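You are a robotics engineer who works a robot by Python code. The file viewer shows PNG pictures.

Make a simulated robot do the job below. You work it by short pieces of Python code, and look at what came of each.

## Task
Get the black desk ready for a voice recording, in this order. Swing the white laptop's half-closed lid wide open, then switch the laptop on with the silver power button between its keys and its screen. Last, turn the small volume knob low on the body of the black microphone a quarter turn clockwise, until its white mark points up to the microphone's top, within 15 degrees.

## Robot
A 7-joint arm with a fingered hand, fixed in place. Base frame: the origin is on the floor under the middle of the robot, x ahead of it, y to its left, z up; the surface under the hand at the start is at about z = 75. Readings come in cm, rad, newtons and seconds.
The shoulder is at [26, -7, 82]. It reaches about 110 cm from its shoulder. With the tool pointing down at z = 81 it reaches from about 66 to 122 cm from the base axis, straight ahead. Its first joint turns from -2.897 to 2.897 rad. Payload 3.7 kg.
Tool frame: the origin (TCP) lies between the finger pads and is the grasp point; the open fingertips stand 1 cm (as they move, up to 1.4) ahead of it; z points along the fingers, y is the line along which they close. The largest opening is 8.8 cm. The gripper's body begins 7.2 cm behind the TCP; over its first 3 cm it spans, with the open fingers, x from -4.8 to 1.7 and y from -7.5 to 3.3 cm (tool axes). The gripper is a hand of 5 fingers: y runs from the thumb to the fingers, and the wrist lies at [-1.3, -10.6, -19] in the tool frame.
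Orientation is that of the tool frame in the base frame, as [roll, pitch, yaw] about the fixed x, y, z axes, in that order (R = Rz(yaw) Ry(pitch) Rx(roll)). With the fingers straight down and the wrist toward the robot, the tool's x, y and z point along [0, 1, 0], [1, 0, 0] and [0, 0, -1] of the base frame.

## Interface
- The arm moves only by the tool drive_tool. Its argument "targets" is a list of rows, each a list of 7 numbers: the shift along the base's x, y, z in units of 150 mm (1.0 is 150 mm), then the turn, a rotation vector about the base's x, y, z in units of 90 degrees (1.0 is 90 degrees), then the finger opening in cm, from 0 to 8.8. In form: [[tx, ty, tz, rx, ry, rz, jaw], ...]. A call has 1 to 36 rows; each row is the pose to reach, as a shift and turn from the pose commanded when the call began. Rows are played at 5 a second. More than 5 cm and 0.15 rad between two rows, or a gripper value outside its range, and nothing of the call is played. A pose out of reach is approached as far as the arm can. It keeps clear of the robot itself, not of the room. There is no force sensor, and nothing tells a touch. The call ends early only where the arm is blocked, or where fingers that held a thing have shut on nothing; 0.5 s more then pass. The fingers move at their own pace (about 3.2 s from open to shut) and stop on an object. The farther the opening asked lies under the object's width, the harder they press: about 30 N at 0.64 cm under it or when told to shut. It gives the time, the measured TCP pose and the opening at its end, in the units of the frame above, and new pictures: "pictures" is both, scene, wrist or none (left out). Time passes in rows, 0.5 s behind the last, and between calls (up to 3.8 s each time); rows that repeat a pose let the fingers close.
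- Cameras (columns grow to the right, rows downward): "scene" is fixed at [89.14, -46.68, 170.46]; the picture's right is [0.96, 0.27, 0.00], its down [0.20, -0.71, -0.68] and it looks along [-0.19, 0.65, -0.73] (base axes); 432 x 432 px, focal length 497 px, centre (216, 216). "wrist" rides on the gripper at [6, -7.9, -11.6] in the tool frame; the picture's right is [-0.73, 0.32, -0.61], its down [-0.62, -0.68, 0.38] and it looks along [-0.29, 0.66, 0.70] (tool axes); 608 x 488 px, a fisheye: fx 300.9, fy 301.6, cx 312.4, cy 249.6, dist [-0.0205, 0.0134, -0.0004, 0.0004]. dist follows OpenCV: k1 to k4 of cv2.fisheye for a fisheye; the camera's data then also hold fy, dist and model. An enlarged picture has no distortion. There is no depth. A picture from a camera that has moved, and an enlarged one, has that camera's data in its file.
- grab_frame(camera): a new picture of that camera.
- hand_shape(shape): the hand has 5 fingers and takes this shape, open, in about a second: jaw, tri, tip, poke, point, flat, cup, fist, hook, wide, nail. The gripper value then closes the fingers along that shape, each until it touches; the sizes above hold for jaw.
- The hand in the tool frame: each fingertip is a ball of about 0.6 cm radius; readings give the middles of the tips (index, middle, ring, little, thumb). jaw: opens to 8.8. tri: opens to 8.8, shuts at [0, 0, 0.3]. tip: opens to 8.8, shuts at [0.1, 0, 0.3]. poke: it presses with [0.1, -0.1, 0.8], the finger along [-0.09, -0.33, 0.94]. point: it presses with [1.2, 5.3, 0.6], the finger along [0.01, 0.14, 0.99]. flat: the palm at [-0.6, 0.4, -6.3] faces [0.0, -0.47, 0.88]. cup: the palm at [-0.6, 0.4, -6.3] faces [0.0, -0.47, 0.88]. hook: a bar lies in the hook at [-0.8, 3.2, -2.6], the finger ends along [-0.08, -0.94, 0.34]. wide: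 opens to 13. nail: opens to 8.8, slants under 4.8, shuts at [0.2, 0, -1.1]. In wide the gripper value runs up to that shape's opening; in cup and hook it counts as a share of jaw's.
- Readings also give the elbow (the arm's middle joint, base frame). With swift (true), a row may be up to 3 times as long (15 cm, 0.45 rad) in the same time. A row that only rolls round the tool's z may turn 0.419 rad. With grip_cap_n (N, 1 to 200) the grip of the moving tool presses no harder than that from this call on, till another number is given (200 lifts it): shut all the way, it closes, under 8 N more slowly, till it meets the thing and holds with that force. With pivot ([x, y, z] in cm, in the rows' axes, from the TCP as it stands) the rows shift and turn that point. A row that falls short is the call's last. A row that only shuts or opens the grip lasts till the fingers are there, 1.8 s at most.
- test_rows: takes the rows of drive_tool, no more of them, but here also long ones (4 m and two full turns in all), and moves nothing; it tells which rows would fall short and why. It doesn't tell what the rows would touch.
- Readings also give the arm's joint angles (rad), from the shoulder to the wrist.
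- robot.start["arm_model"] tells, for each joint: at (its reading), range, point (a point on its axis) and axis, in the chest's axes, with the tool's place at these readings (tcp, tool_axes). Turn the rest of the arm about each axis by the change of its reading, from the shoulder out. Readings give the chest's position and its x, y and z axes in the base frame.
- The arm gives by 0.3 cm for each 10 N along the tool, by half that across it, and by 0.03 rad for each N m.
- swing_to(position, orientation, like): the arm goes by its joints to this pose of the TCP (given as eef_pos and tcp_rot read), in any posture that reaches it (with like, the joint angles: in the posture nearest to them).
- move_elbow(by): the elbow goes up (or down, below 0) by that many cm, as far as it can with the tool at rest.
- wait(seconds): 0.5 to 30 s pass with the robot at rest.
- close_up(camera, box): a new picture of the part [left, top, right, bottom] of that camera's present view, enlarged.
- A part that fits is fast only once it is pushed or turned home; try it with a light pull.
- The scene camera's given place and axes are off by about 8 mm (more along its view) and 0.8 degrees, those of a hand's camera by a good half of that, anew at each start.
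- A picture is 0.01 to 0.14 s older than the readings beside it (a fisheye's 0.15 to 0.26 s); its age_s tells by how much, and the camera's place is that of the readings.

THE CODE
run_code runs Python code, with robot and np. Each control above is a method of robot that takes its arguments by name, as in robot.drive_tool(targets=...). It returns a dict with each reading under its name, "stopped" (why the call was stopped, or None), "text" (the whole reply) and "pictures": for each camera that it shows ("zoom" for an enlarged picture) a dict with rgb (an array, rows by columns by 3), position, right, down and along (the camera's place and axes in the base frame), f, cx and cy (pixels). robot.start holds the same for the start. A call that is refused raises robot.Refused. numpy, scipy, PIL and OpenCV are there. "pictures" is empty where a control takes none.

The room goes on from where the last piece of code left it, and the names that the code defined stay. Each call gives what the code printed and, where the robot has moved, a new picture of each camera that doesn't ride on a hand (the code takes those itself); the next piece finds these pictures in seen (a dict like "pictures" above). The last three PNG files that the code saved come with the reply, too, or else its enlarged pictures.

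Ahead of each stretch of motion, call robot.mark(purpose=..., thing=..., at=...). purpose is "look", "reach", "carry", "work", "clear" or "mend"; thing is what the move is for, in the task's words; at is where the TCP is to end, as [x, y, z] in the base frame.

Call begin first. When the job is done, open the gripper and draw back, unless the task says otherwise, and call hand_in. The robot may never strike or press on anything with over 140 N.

Request:
begin()

```text
The code runs in /workdir/runs/start0.
t: 0.0
eef_pos: [52.21, 27.67, 125.72]
tcp_rot: [-3.141, 0.001, 1.572]
width: 8.79
shape: jaw
fingertips: [[0.51, 4.83, 0.19], [-0.85, 4.98, 0.34], [-2.29, 5.01, -0.03], [-3.62, 4.77, -1.54], [0.0, -5.02, 0.09]]
joint angles: [-0.892, -0.126, 0.202, 1.398, -0.539, 1.543, 1.021]
elbow: [24.25, -7.64, 128.81]
chest position: [26.09, 0.04, 81.83]
chest axes: [[1.0, 0.0004, -0.0008], [-0.0004, 1.0, 0.0], [0.0008, 0.0, 1.0]]
at 0 s; pictures: scene
```

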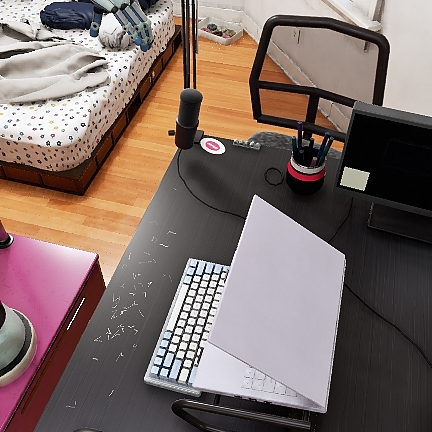

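```python
import numpy as np, json
from PIL import Image
s=robot.start
for k,v in s.items():
    if k not in('pictures',): print(k, v)
for k,p in s['pictures'].items():
    print(k,{a:b for a,b in p.items() if a!='rgb'})
r=robot.grab_frame(camera='wrist')
p=r['pictures']['wrist']; print({a:b for a,b in p.items() if a!='rgb'})
Image.fromarray(p['rgb']).resize((1216,976),Image.LANCZOS).save('w0.png')
W0=p
S0=s['pictures']['scene']
Image.fromarray(S0['rgb']).resize((1296,1296),Image.LANCZOS).save('s0.png')
```

```text
stopped None
text t: 0.0
eef_pos: [52.21, 27.67, 125.72]
tcp_rot: [-3.141, 0.001, 1.572]
width: 8.79
shape: jaw
fingertips: [[0.51, 4.83, 0.19], [-0.85, 4.98, 0.34], [-2.29, 5.01, -0.03], [-3.62, 4.77, -1.54], [0.0, -5.02, 0.09]]
joint angles: [-0.892, -0.126, 0.202, 1.398, -0.539, 1.543, 1.021]
elbow: [24.25, -7.64, 128.81]
chest position: [26.09, 0.04, 81.83]
chest axes: [[1.0, 0.0004, -0.0008], [-0.0004, 1.0, 0.0], [0.0008, 0.0, 1.0]]
t 0.0
eef_pos [52.21, 27.67, 125.72]
tcp_rot [-3.141, 0.001, 1.572]
width 8.79
shape jaw
fingertips [[0.51, 4.83, 0.19], [-0.85, 4.98, 0.34], [-2.29, 5.01, -0.03], [-3.62, 4.77, -1.54], [0.0, -5.02, 0.09]]
joint angles [-0.892, -0.126, 0.202, 1.398, -0.539, 1.543, 1.021]
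elbow [24.25, -7.64, 128.81]
chest position [26.09, 0.04, 81.83]
chest axes [[1.0, 0.0004, -0.0008], [-0.0004, 1.0, 0.0], [0.0008, 0.0, 1.0]]
arm_model {'at': [-0.89204, -0.12566, 0.20159, 1.39783, -0.53983, 1.54252, 1.02067], 'range': [[-2.86234, 2.86234], [-1.46608, 2.05949], [-2.56563, 2.56563], [0.03491, 2.56563], [-2.86234, 2.86234], [-2.00713, 2.00713], [-3.00197, 3.00197]], 'point': [[-0.05, -7.0, -15.95], [-0.06, -7.0, 0.05], [-1.18, -8.37, 13.93], [-1.87, -7.86, 46.84], [3.22, 2.38, 54.71], [15.42, 26.35, 62.92], [19.64, 26.36, 57.33]], 'axis': [[0.0008, 0.0, -1.0], [-0.7784, 0.6278, -0.0006], [-0.0794, -0.0976, 0.9921], [-0.8873, 0.4604, -0.0258], [0.4338, 0.8523, 0.2921], [-0.6807, 0.5224, -0.5136], [0.6024, 0.0002, -0.7982]], 'slides': [False, False, False, False, False, False, False], 'tcp': [26.02, 27.62, 43.95], 'tool_axes': [[-0.0004, 1.0, 0.0], [1.0, 0.0004, 0.0008], [0.0008, 0.0, -1.0]]}
scene {'position': array([ 89.14, -46.68, 170.46]), 'right': array([0.9621, 0.2728, 0.    ]), 'down': array([ 0.2002, -0.7061, -0.6792]), 'along': array([-0.1853,  0.6535, -0.7339]), 'f': 496.9, 'cx': 216.0, 'cy': 216.0, 'age_s': 0.028}
wrist {'position': array([ 44.23,  33.54, 137.43]), 'right': array([ 0.3245, -0.7256,  0.6068]), 'down': array([-0.682 , -0.6241, -0.3814]), 'along': array([ 0.6554, -0.29  , -0.6973]), 'f': 300.9, 'cx': 312.4, 'cy': 249.6, 'fy': 301.6, 'dist': array([-0.0205,  0.0134, -0.0004,  0.0004]), 'model': 'fisheye', 'age_s': 0.207}
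{'position': array([ 44.23,  33.54, 137.43]), 'right': array([ 0.3245, -0.7256,  0.6068]), 'down': array([-0.682 , -0.6241, -0.3814]), 'along': array([ 0.6554, -0.29  , -0.6973]), 'f': 300.9, 'cx': 312.4, 'cy': 249.6, 'fy': 301.6, 'dist': array([-0.0205,  0.0134, -0.0004,  0.0004]), 'model': 'fisheye', 'age_s': 0.207}
at 0 s; pictures: w0.png, s0.png
```

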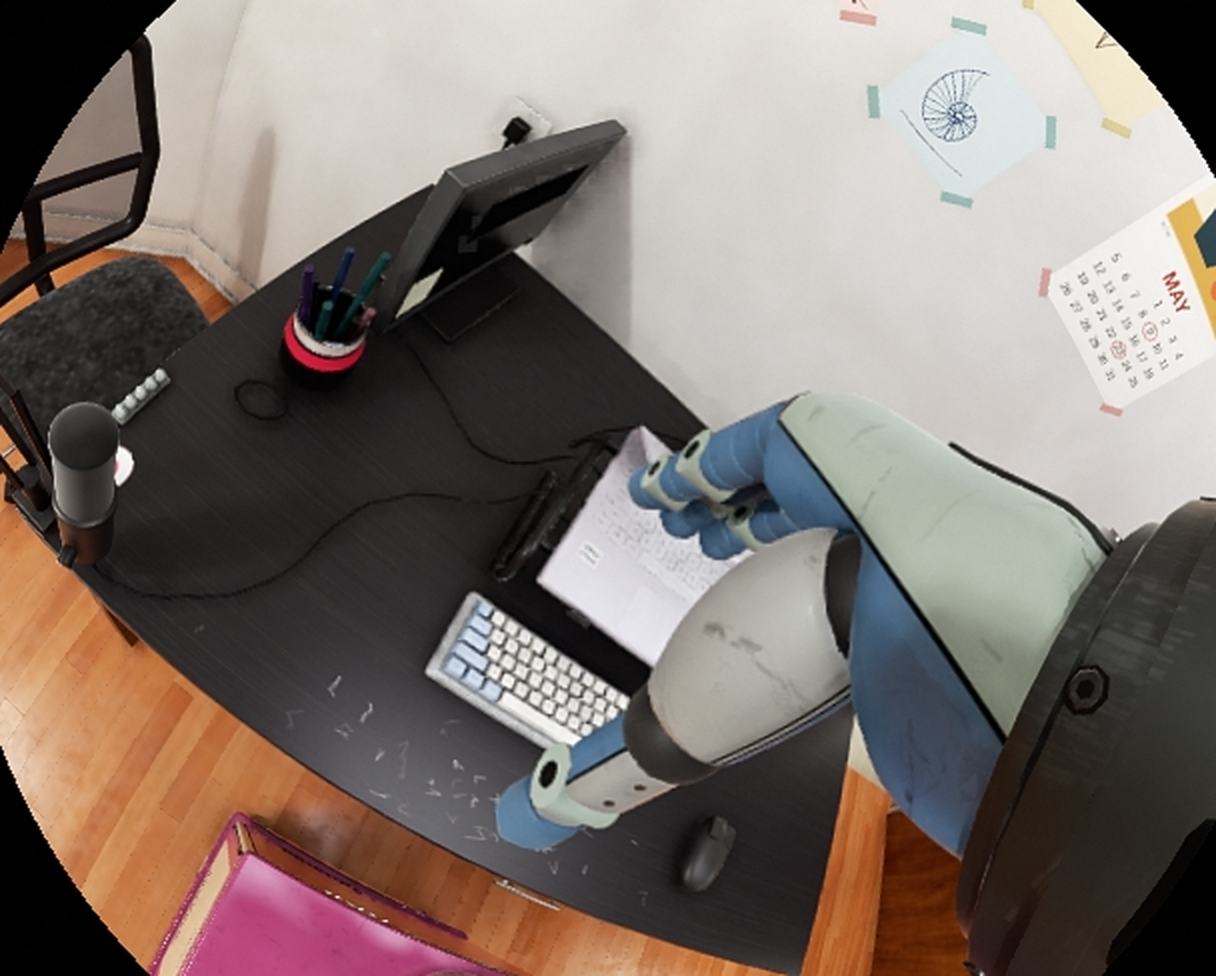

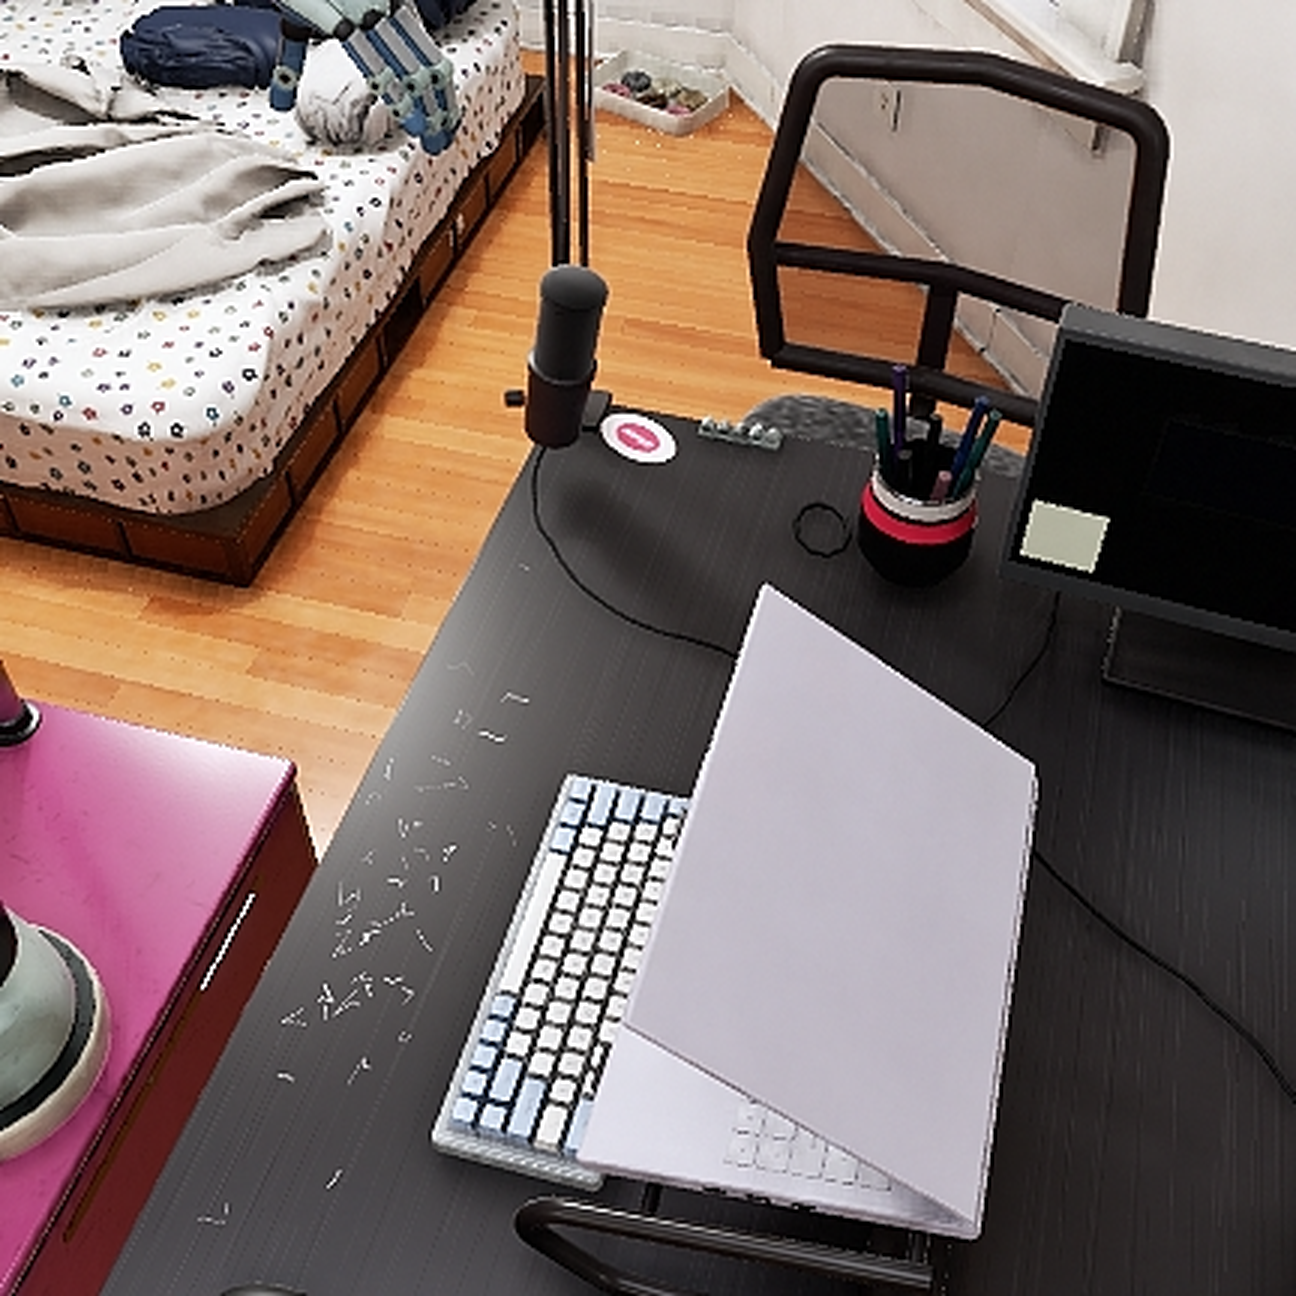

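```python
Z={}
def zoom(cam,box,name,size=None):
    r=robot.close_up(camera=cam,box=box)
    p=r['pictures']['zoom']; Z[name]=p
    im=Image.fromarray(p['rgb'])
    print(name,im.size,{a:b for a,b in p.items() if a!='rgb'})
    im=im.resize((im.size[0]*2,im.size[1]*2),Image.LANCZOS)
    im.save(name+'.png'); return p
zoom('wrist',[240,190,400,350],'wz1')
zoom('scene',[160,80,230,160],'sz_mic')
zoom('scene',[160,270,340,432],'sz_lap')
```

```text
wz1 (608, 608) {'position': array([ 44.23,  33.54, 137.43]), 'right': array([ 0.3245, -0.7256,  0.6068]), 'down': array([-0.682 , -0.6241, -0.3814]), 'along': array([ 0.6554, -0.29  , -0.6973]), 'f': 1069.0, 'cx': 273.5, 'cy': 223.1, 'age_s': 0.207}
sz_mic (432, 432) {'position': array([ 89.14, -46.68, 170.46]), 'right': array([0.9621, 0.2728, 0.    ]), 'down': array([ 0.2002, -0.7061, -0.6792]), 'along': array([-0.1853,  0.6535, -0.7339]), 'f': 2683.4, 'cx': 329.4, 'cy': 734.4, 'age_s': 0.028}
sz_lap (432, 432) {'position': array([ 89.14, -46.68, 170.46]), 'right': array([0.9621, 0.2728, 0.    ]), 'down': array([ 0.2002, -0.7061, -0.6792]), 'along': array([-0.1853,  0.6535, -0.7339]), 'f': 1192.6, 'cx': 134.4, 'cy': -86.4, 'age_s': 0.028}
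at 0 s; pictures: wz1.png, sz_mic.png, sz_lap.png
```

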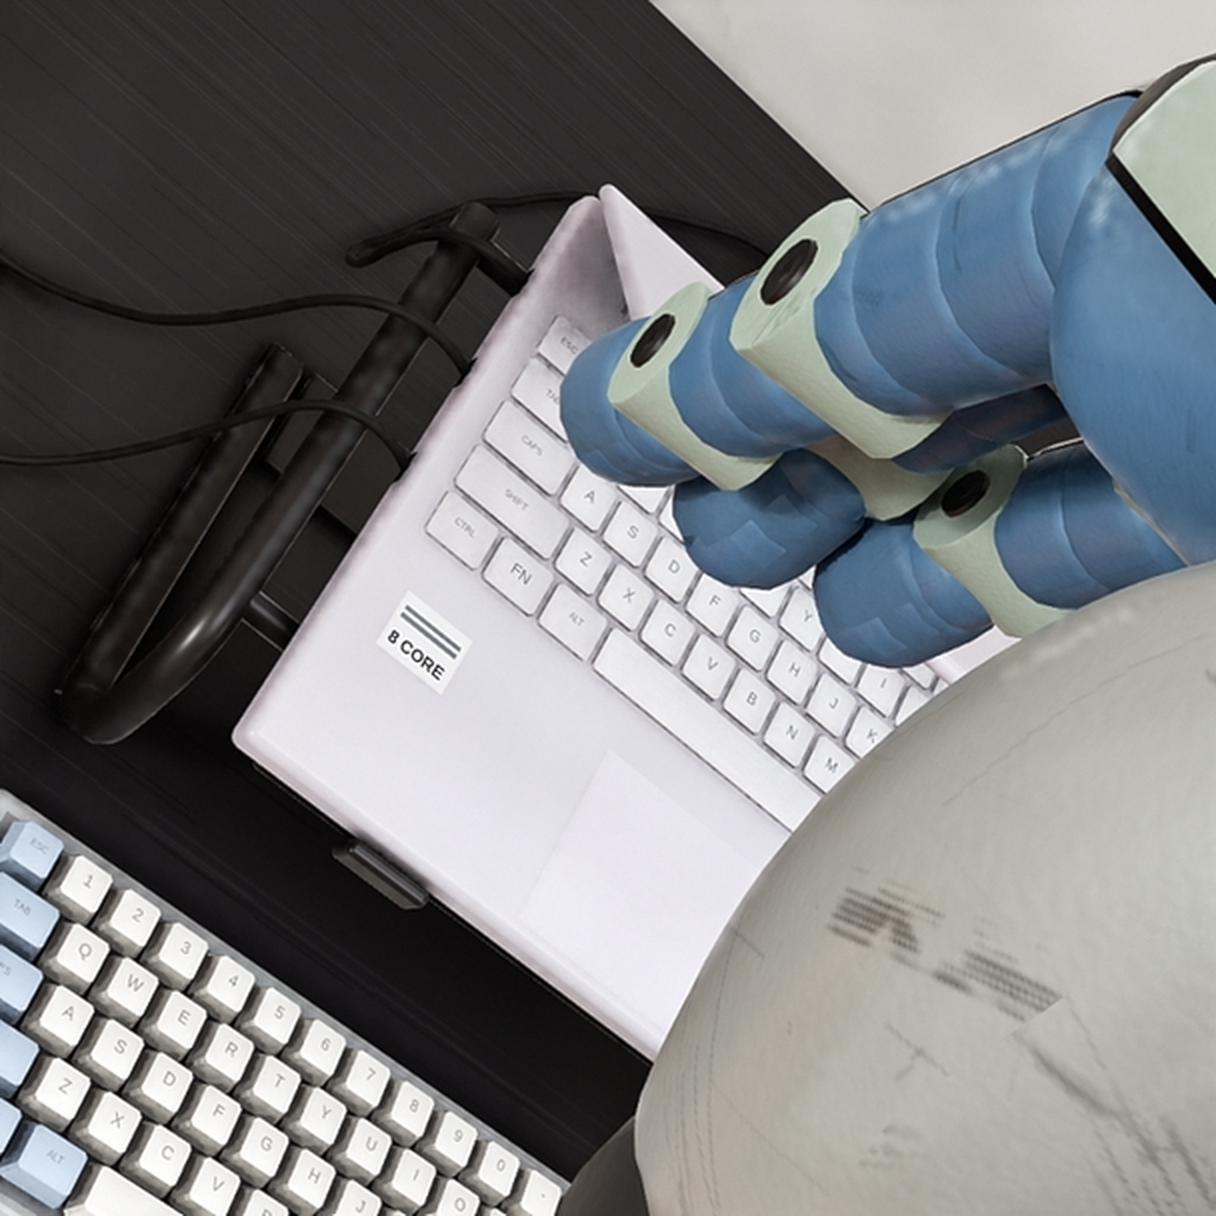

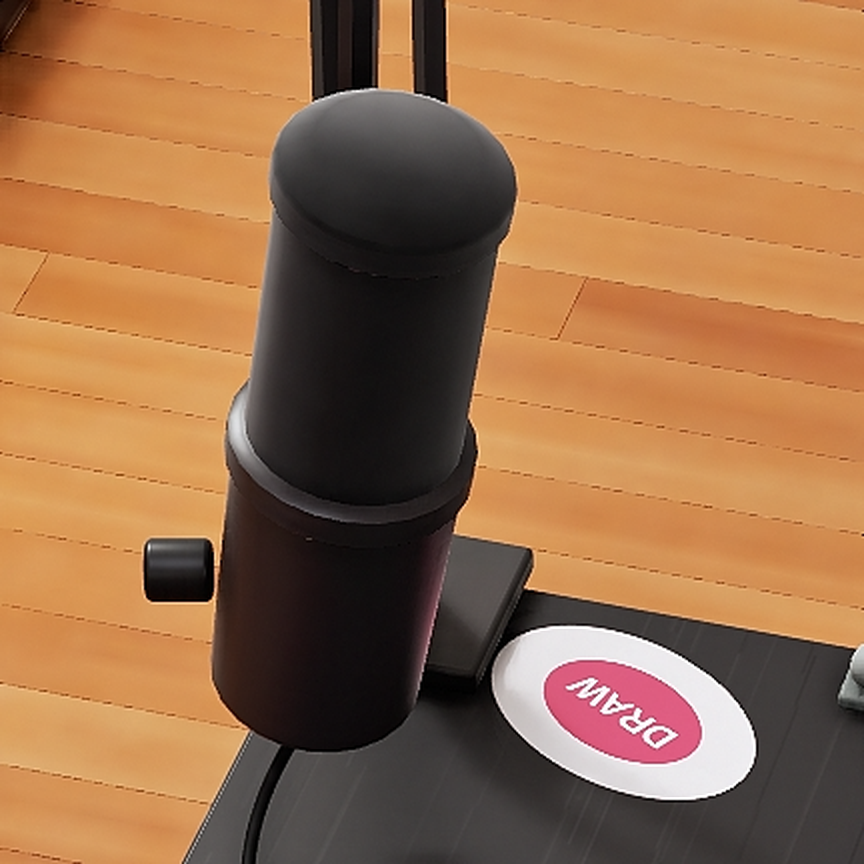

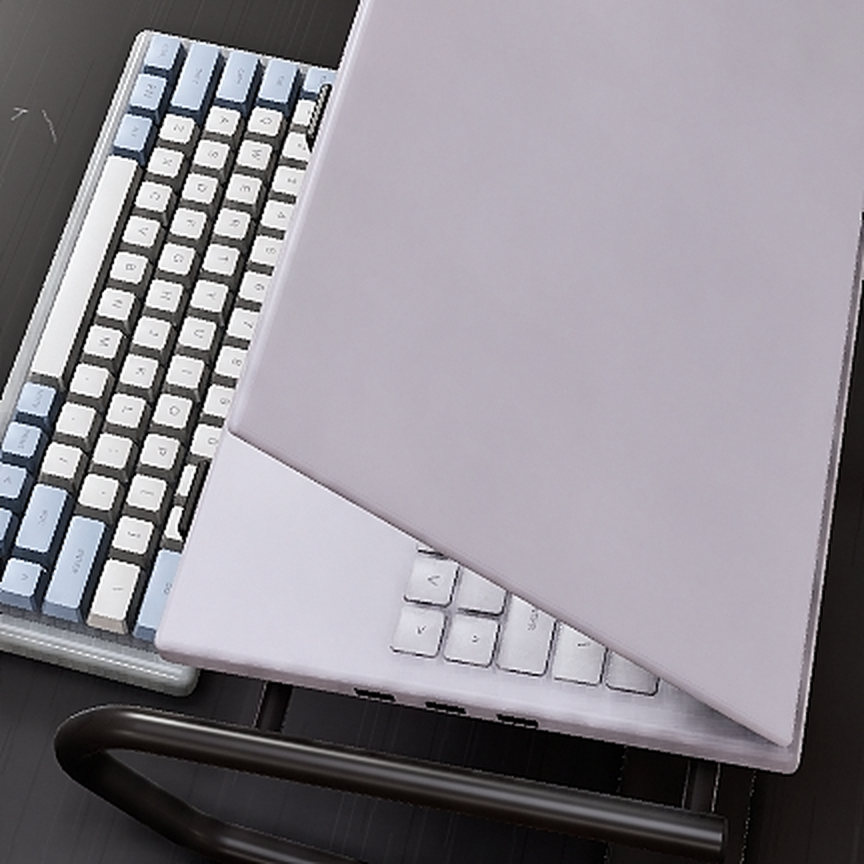

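```python
import cv2
from scipy.spatial.transform import Rotation as Rot
def ray(p,u,v):
    if p.get('model')=='fisheye':
        K=np.array([[p['f'],0,p['cx']],[0,p['fy'],p['cy']],[0,0,1]])
        x,y=cv2.fisheye.undistortPoints(np.array([[[u,v]]],float),K,np.array(p['dist'],float))[0,0]
    else:
        x=(u-p['cx'])/p['f']; y=(v-p['cy'])/p['f']
    d=np.array(p['along'])+x*np.array(p['right'])+y*np.array(p['down'])
    return np.array(p['position'],float),d/np.linalg.norm(d)
def proj(p,X):
    d=np.array(X,float)-p['position']
    c=np.array([d@p['right'],d@p['down'],d@p['along']])
    if p.get('model')=='fisheye':
        r=np.hypot(c[0],c[1]); th=np.arctan2(r,c[2]); k=p['dist']
        td=th*(1+k[0]*th**2+k[1]*th**4+k[2]*th**6+k[3]*th**8)
        return np.array([p['cx']+p['f']*td*c[0]/r,p['cy']+p['fy']*td*c[1]/r])
    return np.array([p['cx']+p['f']*c[0]/c[2],p['cy']+p['f']*c[1]/c[2]])
def tri(*rays):
    A=np.zeros((3,3));b=np.zeros(3)
    for o,d in rays:
        M=np.eye(3)-np.outer(d,d);A+=M;b+=M@o
    X=np.linalg.solve(A,b)
    return X,[float(np.linalg.norm(np.cross(X-o,d))) for o,d in rays]
def onplane(r,P,n):
    o,d=r; return o+d*((np.array(P)-o)@n)/(d@n)
def zr(name,u,v): return ray(Z[name],u/2,v/2)
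np.set_printoptions(precision=2,suppress=True)
print('Q',tri(zr('wz1',86,950),zr('sz_lap',266,121)))
print('A',tri(zr('wz1',68,1013),zr('sz_lap',222,122)))
print('Z',tri(zr('wz1',66,1086),zr('sz_lap',176,129)))
print('B',tri(zr('wz1',217,1198),zr('sz_lap',141,231)),'(V)')
print('I',tri(zr('wz1',436,1190),zr('sz_lap',181,372)))
print('hingeL',tri(zr('wz1',607,186),ray(S0,1034/3,765/3)))
zoom('wrist',[0,180,110,300],'wz_mic')
zoom('scene',[230,180,360,310],'sz_lap2')
zoom('wrist',[200,280,330,400],'wz_kb')
```

```text
Q (array([71.06, 16.  , 79.78]), [0.17491298751188172, 0.17491298751188716])
A (array([69.15, 15.49, 79.7 ]), [0.10036221427602843, 0.10036221427600996])
Z (array([67.27, 14.5 , 79.8 ]), [0.04811564131882942, 0.048115641318838866])
B (array([67.25,  8.79, 79.6 ]), [0.19884664261389276, 0.19884664261390514]) (V)
I (array([71.17,  2.3 , 79.95]), [0.1854714352378728, 0.18547143523786477])
hingeL (array([96.42, 17.68, 93.9 ]), [0.6689233744022931, 0.6689233744022992])
wz_mic (608, 608) {'position': array([ 44.23,  33.54, 137.43]), 'right': array([ 0.32, -0.73,  0.61]), 'down': array([-0.68, -0.62, -0.38]), 'along': array([ 0.66, -0.29, -0.7 ]), 'f': 621.7, 'cx': 1107.8, 'cy': 339.2, 'age_s': 0.207}
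sz_lap2 (432, 432) {'position': array([ 89.14, -46.68, 170.46]), 'right': array([0.96, 0.27, 0.  ]), 'down': array([ 0.2 , -0.71, -0.68]), 'along': array([-0.19,  0.65, -0.73]), 'f': 1651.3, 'cx': -46.5, 'cy': 119.6, 'age_s': 0.028}
wz_kb (608, 608) {'position': array([ 44.23,  33.54, 137.43]), 'right': array([ 0.32, -0.73,  0.61]), 'down': array([-0.68, -0.62, -0.38]), 'along': array([ 0.66, -0.29, -0.7 ]), 'f': 1219.4, 'cx': 529.3, 'cy': -111.3, 'age_s': 0.207}
at 0 s; pictures: wz_mic.png, sz_lap2.png, wz_kb.png
```

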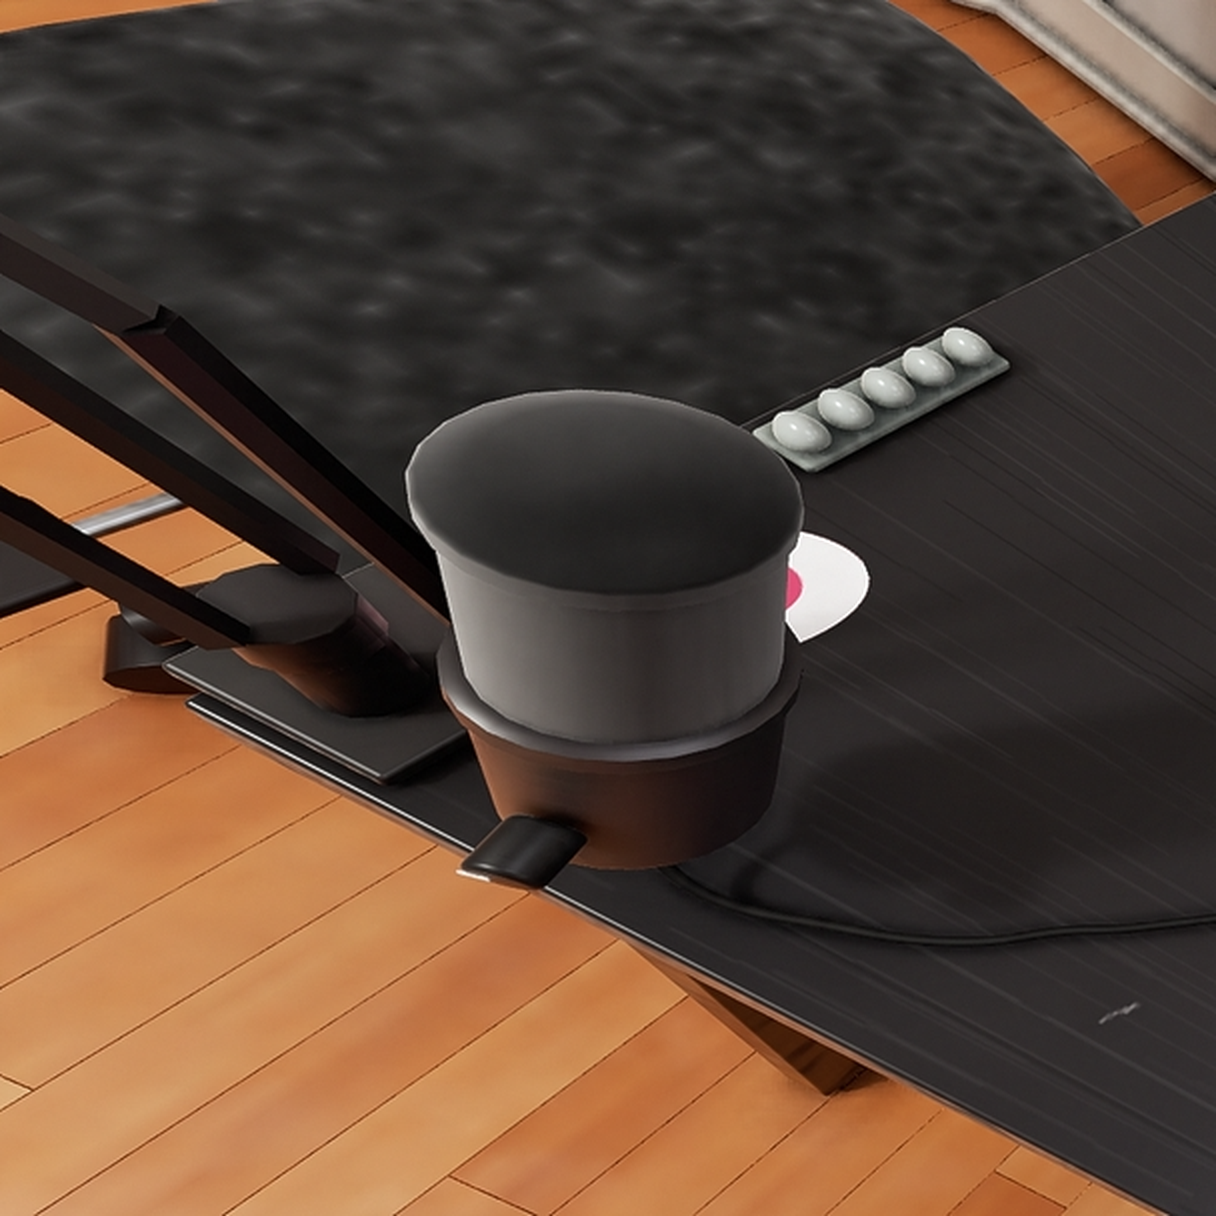

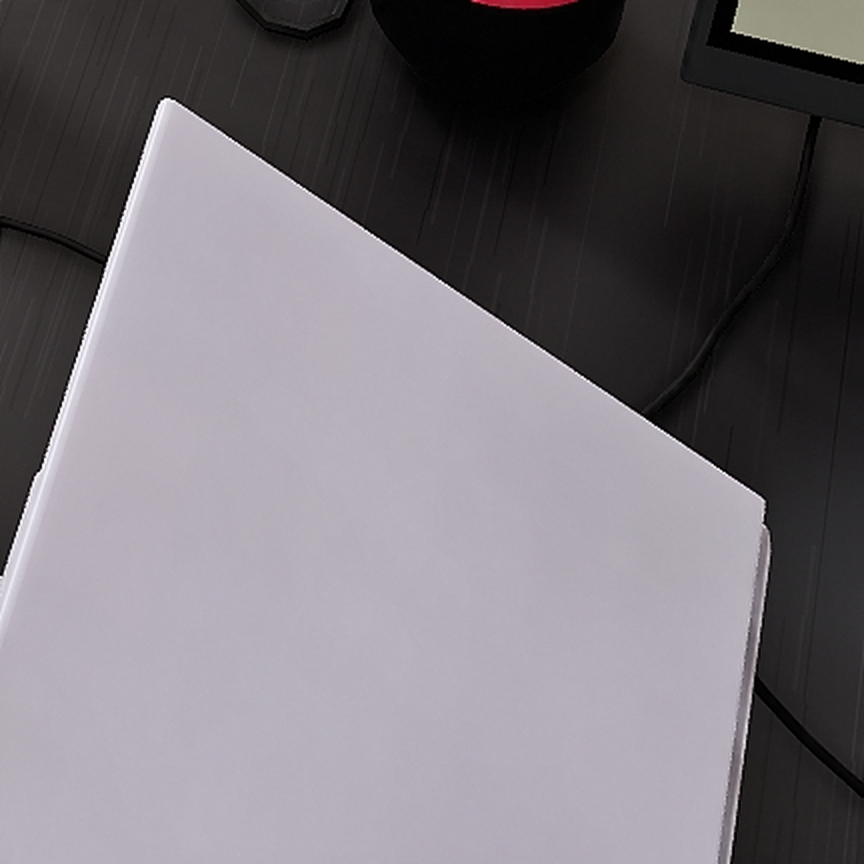

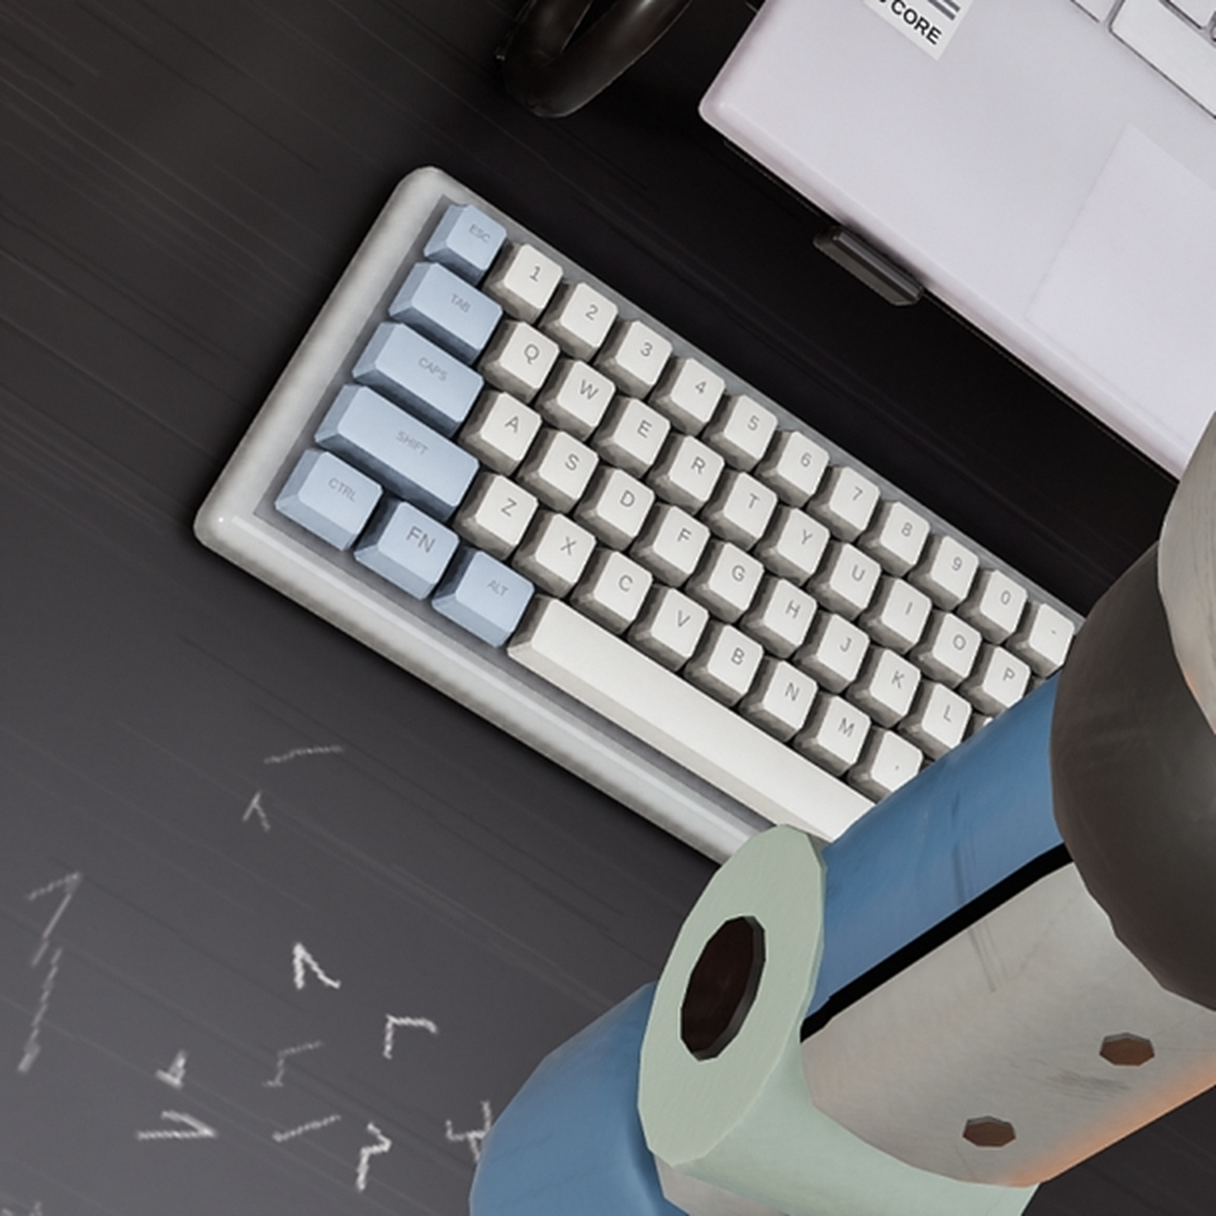

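```python
HL,e=tri(zr('wz1',607,186),zr('sz_lap2',764,501));print(HL,e)
HR=onplane(zr('sz_lap',790,744),HL,np.array([0,0,1.]));print('HR',HR)
ax=(HL-HR)/np.linalg.norm(HL-HR);print(ax,np.linalg.norm(HL-HR))
TL=onplane(zr('sz_lap2',167,99),HL,ax);TR=onplane(zr('sz_lap',232,430),HR,ax)
print('TL',TL,'TR',TR,np.linalg.norm(TL-HL),np.linalg.norm(TR-HR))
FR=onplane(zr('sz_lap',157,648),HR,ax);FL=onplane(zr('wz1',235,738),HL,ax)
print('FR',FR,'FL',FL)
print('FL2',tri(zr('wz1',235,738),zr('sz_lap2',38,472)))
print('knob end',tri(zr('wz_mic',502,880),zr('sz_mic',144,570)))
print('knob base',tri(zr('wz_mic',545,830),zr('sz_mic',214,570)))
print('mic top',tri(zr('wz_mic',605,490),zr('sz_mic',393,178)))
print('mic ring',tri(zr('wz_mic',620,680),zr('sz_mic',352,445)))
zoom('scene',[140,0,230,100],'sz_boom')
zoom('scene',[70,0,170,70],'sz_hand')
zoom('scene',[90,210,190,360],'sz_scr')
```

```text
[96.49 17.66 93.83] [0.6652459893877966, 0.6652459893877807]
HR [ 96.99 -12.66  93.83]
[-0.02  1.    0.  ] 30.321492719262608
TL [ 78.42  17.36 106.41] TR [ 78.43 -12.97 105.62] 22.02103516129915 21.985152347505696
FR [ 75.47 -13.02  88.56] FL [75.27 17.31 86.92]
FL2 (array([74.88, 17.83, 88.07]), [0.32876606098507943, 0.3287660609850705])
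knob end (array([47.45, 52.67, 87.66]), [0.22156069725816413, 0.22156069725817323])
knob base (array([48.91, 53.32, 87.4 ]), [0.3751044207240689, 0.37510442072404293])
mic top (array([53.74, 53.97, 99.11]), [0.5197670253921259, 0.519767025392151])
mic ring (array([52.21, 54.07, 91.14]), [0.6421788404126488, 0.6421788404126456])
sz_boom (432, 432) {'position': array([ 89.14, -46.68, 170.46]), 'right': array([0.96, 0.27, 0.  ]), 'down': array([ 0.2 , -0.71, -0.68]), 'along': array([-0.19,  0.65, -0.73]), 'f': 2146.8, 'cx': 349.9, 'cy': 933.1, 'age_s': 0.028}
sz_hand (432, 432) {'position': array([ 89.14, -46.68, 170.46]), 'right': array([0.96, 0.27, 0.  ]), 'down': array([ 0.2 , -0.71, -0.68]), 'along': array([-0.19,  0.65, -0.73]), 'f': 2146.8, 'cx': 630.7, 'cy': 933.1, 'age_s': 0.028}
sz_scr (432, 432) {'position': array([ 89.14, -46.68, 170.46]), 'right': array([0.96, 0.27, 0.  ]), 'down': array([ 0.2 , -0.71, -0.68]), 'along': array([-0.19,  0.65, -0.73]), 'f': 1431.2, 'cx': 434.9, 'cy': 17.3, 'age_s': 0.028}
at 0 s; pictures: sz_boom.png, sz_hand.png, sz_scr.png
```

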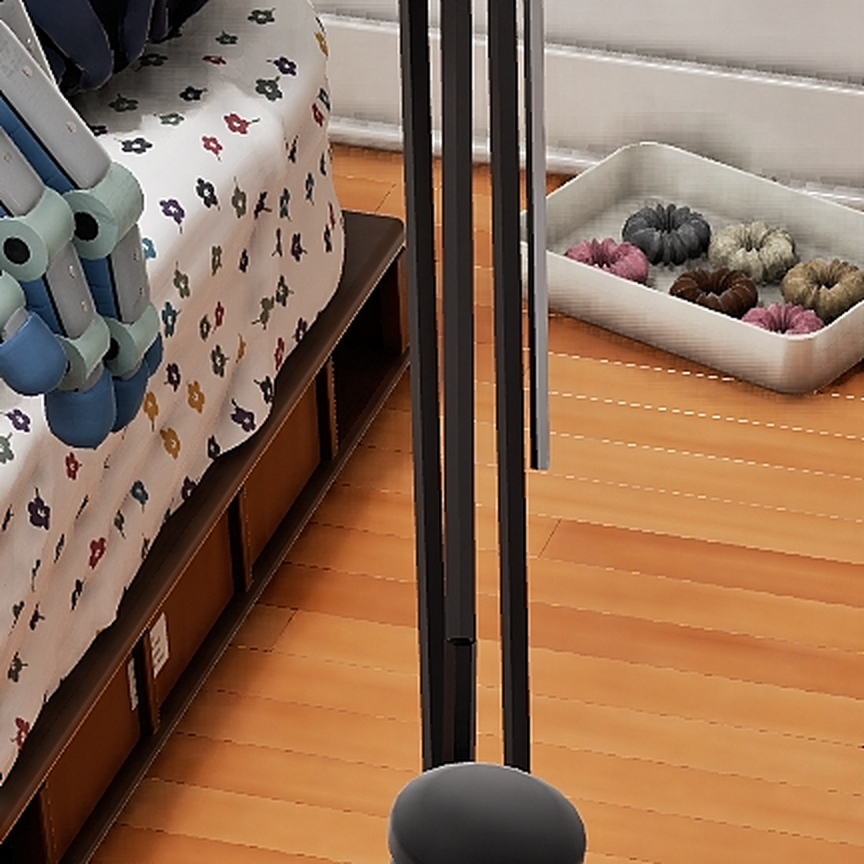

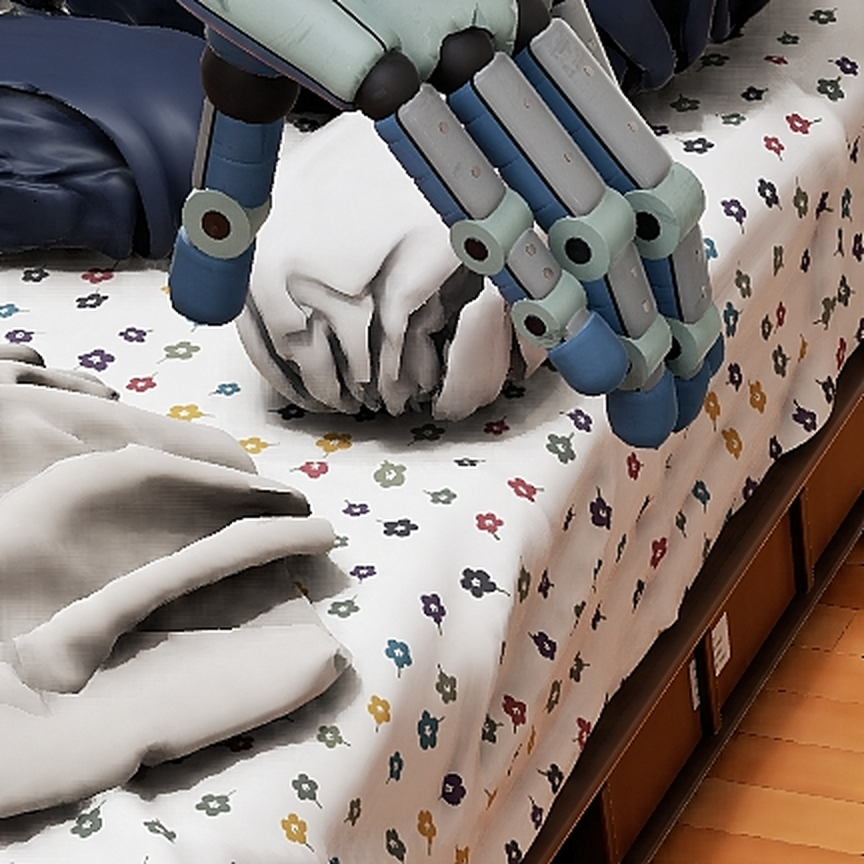

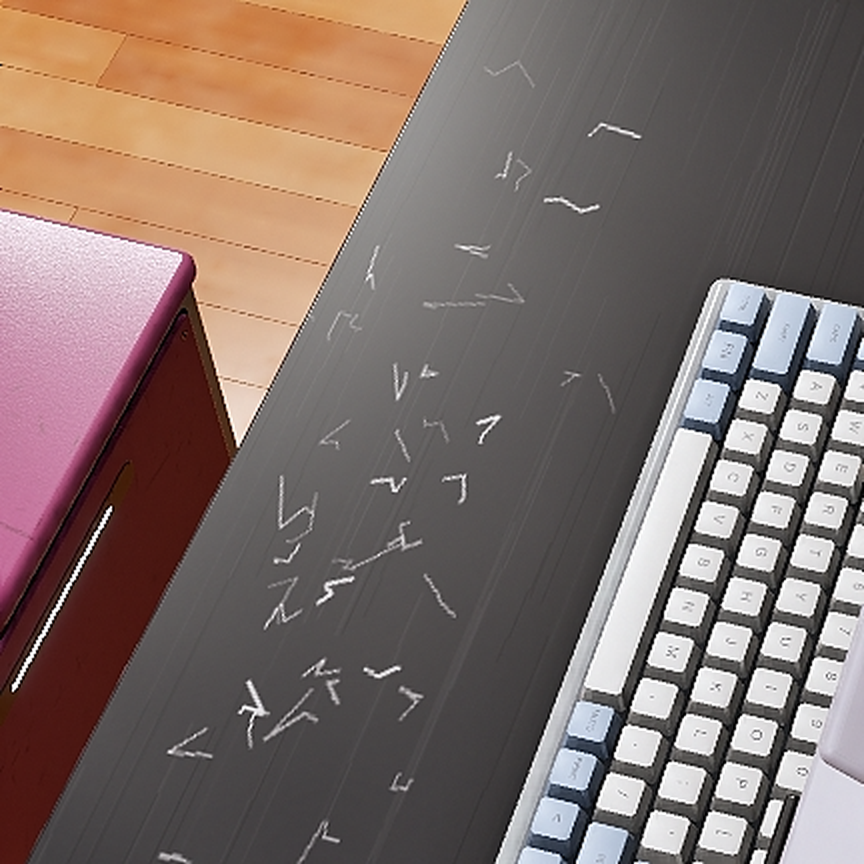

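```python
pairs=[(('wz_kb',302,947),('sz_scr',499,417),'desk'),(('wz_kb',388,1019),('sz_scr',465,477),'desk'),(('wz_kb',214,1133),('sz_scr',399,398),'desk'),
(('wz_kb',78,875),('sz_scr',524,301),'desk'),(('wz_kb',342,748),('sz_scr',614,412),'desk'),(('wz_kb',24,1068),('sz_scr',423,305),'desk'),
(('wz_kb',531,353),('sz_lap',266,121),'k'),(('wz_kb',1008,675),('sz_lap',169,452),'k'),(('wz_kb',846,728),('sz_lap',105,341),'k'),(('wz_kb',508,506),('sz_lap',176,129),'k')]
for a,b,t in pairs: print(t,tri(zr(*a),zr(*b)))
def Rof(r): return Rot.from_euler('xyz',r['tcp_rot']).as_matrix()
R0=Rof(s);P0=np.array(s['eef_pos'])
for t in s['fingertips']:
    X=P0+R0@np.array(t); print(X,proj(Z['sz_hand'],X)*2,proj(Z['wz1'],X)*2,proj(W0,X)*2)
zoom('scene',[195,125,295,195],'sz_clip')
zoom('wrist',[40,110,240,240],'wz_pen')
zoom('scene',[280,95,400,235],'sz_pen')
```

```text
desk (array([57.06, 12.84, 76.83]), [0.08906488919294105, 0.08906488919295412])
desk (array([56.73, 10.  , 76.55]), [0.1144241735596539, 0.11442417355966814])
desk (array([52.97, 12.61, 76.88]), [0.14695051861789013, 0.1469505186178894])
desk (array([56.02, 18.37, 77.04]), [0.04396693402312283, 0.043966934023124855])
desk (array([61.27, 14.33, 76.74]), [0.005742208253664889, 0.005742208253681344])
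desk (array([52.25, 17.13, 77.03]), [0.19520773807575814, 0.19520773807576372])
k (array([71.04, 16.02, 79.74]), [0.18648487420212154, 0.1864848742021332])
k (array([71.65, -0.99, 79.12]), [0.17310827671218407, 0.17310827671217868])
k (array([67.57,  3.22, 79.42]), [0.03254119202788074, 0.03254119202787428])
k (array([67.27, 14.54, 79.76]), [0.033133869168584455, 0.03313386916859876])
[ 57.04  28.19 125.53] [750.14 460.06] [642.93 346.11] [651.76 471.  ]
[ 57.19  26.83 125.38] [734.28 500.86] [747.18 440.28] [680.97 497.53]
[ 57.22  25.39 125.75] [708.68 520.02] [889.17 522.93] [720.21 520.65]
[ 56.99  24.06 127.26] [665.7  482.03] [1116.61  575.13] [781.1  534.66]
[ 47.19  27.66 125.63] [295.5 401.6] [ 198.62 1553.55] [535.34 784.2 ]
sz_clip (432, 432) {'position': array([ 89.14, -46.68, 170.46]), 'right': array([0.96, 0.27, 0.  ]), 'down': array([ 0.2 , -0.71, -0.68]), 'along': array([-0.19,  0.65, -0.73]), 'f': 2146.8, 'cx': 90.7, 'cy': 457.9, 'age_s': 0.028}
wz_pen (608, 608) {'position': array([ 44.23,  33.54, 137.43]), 'right': array([ 0.32, -0.73,  0.61]), 'down': array([-0.68, -0.62, -0.38]), 'along': array([ 0.66, -0.29, -0.7 ]), 'f': 500.1, 'cx': 730.7, 'cy': 498.8, 'age_s': 0.207}
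sz_pen (432, 432) {'position': array([ 89.14, -46.68, 170.46]), 'right': array([0.96, 0.27, 0.  ]), 'down': array([ 0.2 , -0.71, -0.68]), 'along': array([-0.19,  0.65, -0.73]), 'f': 1533.4, 'cx': -166.6, 'cy': 373.4, 'age_s': 0.028}
at 0 s; pictures: sz_clip.png, wz_pen.png, sz_pen.png
```

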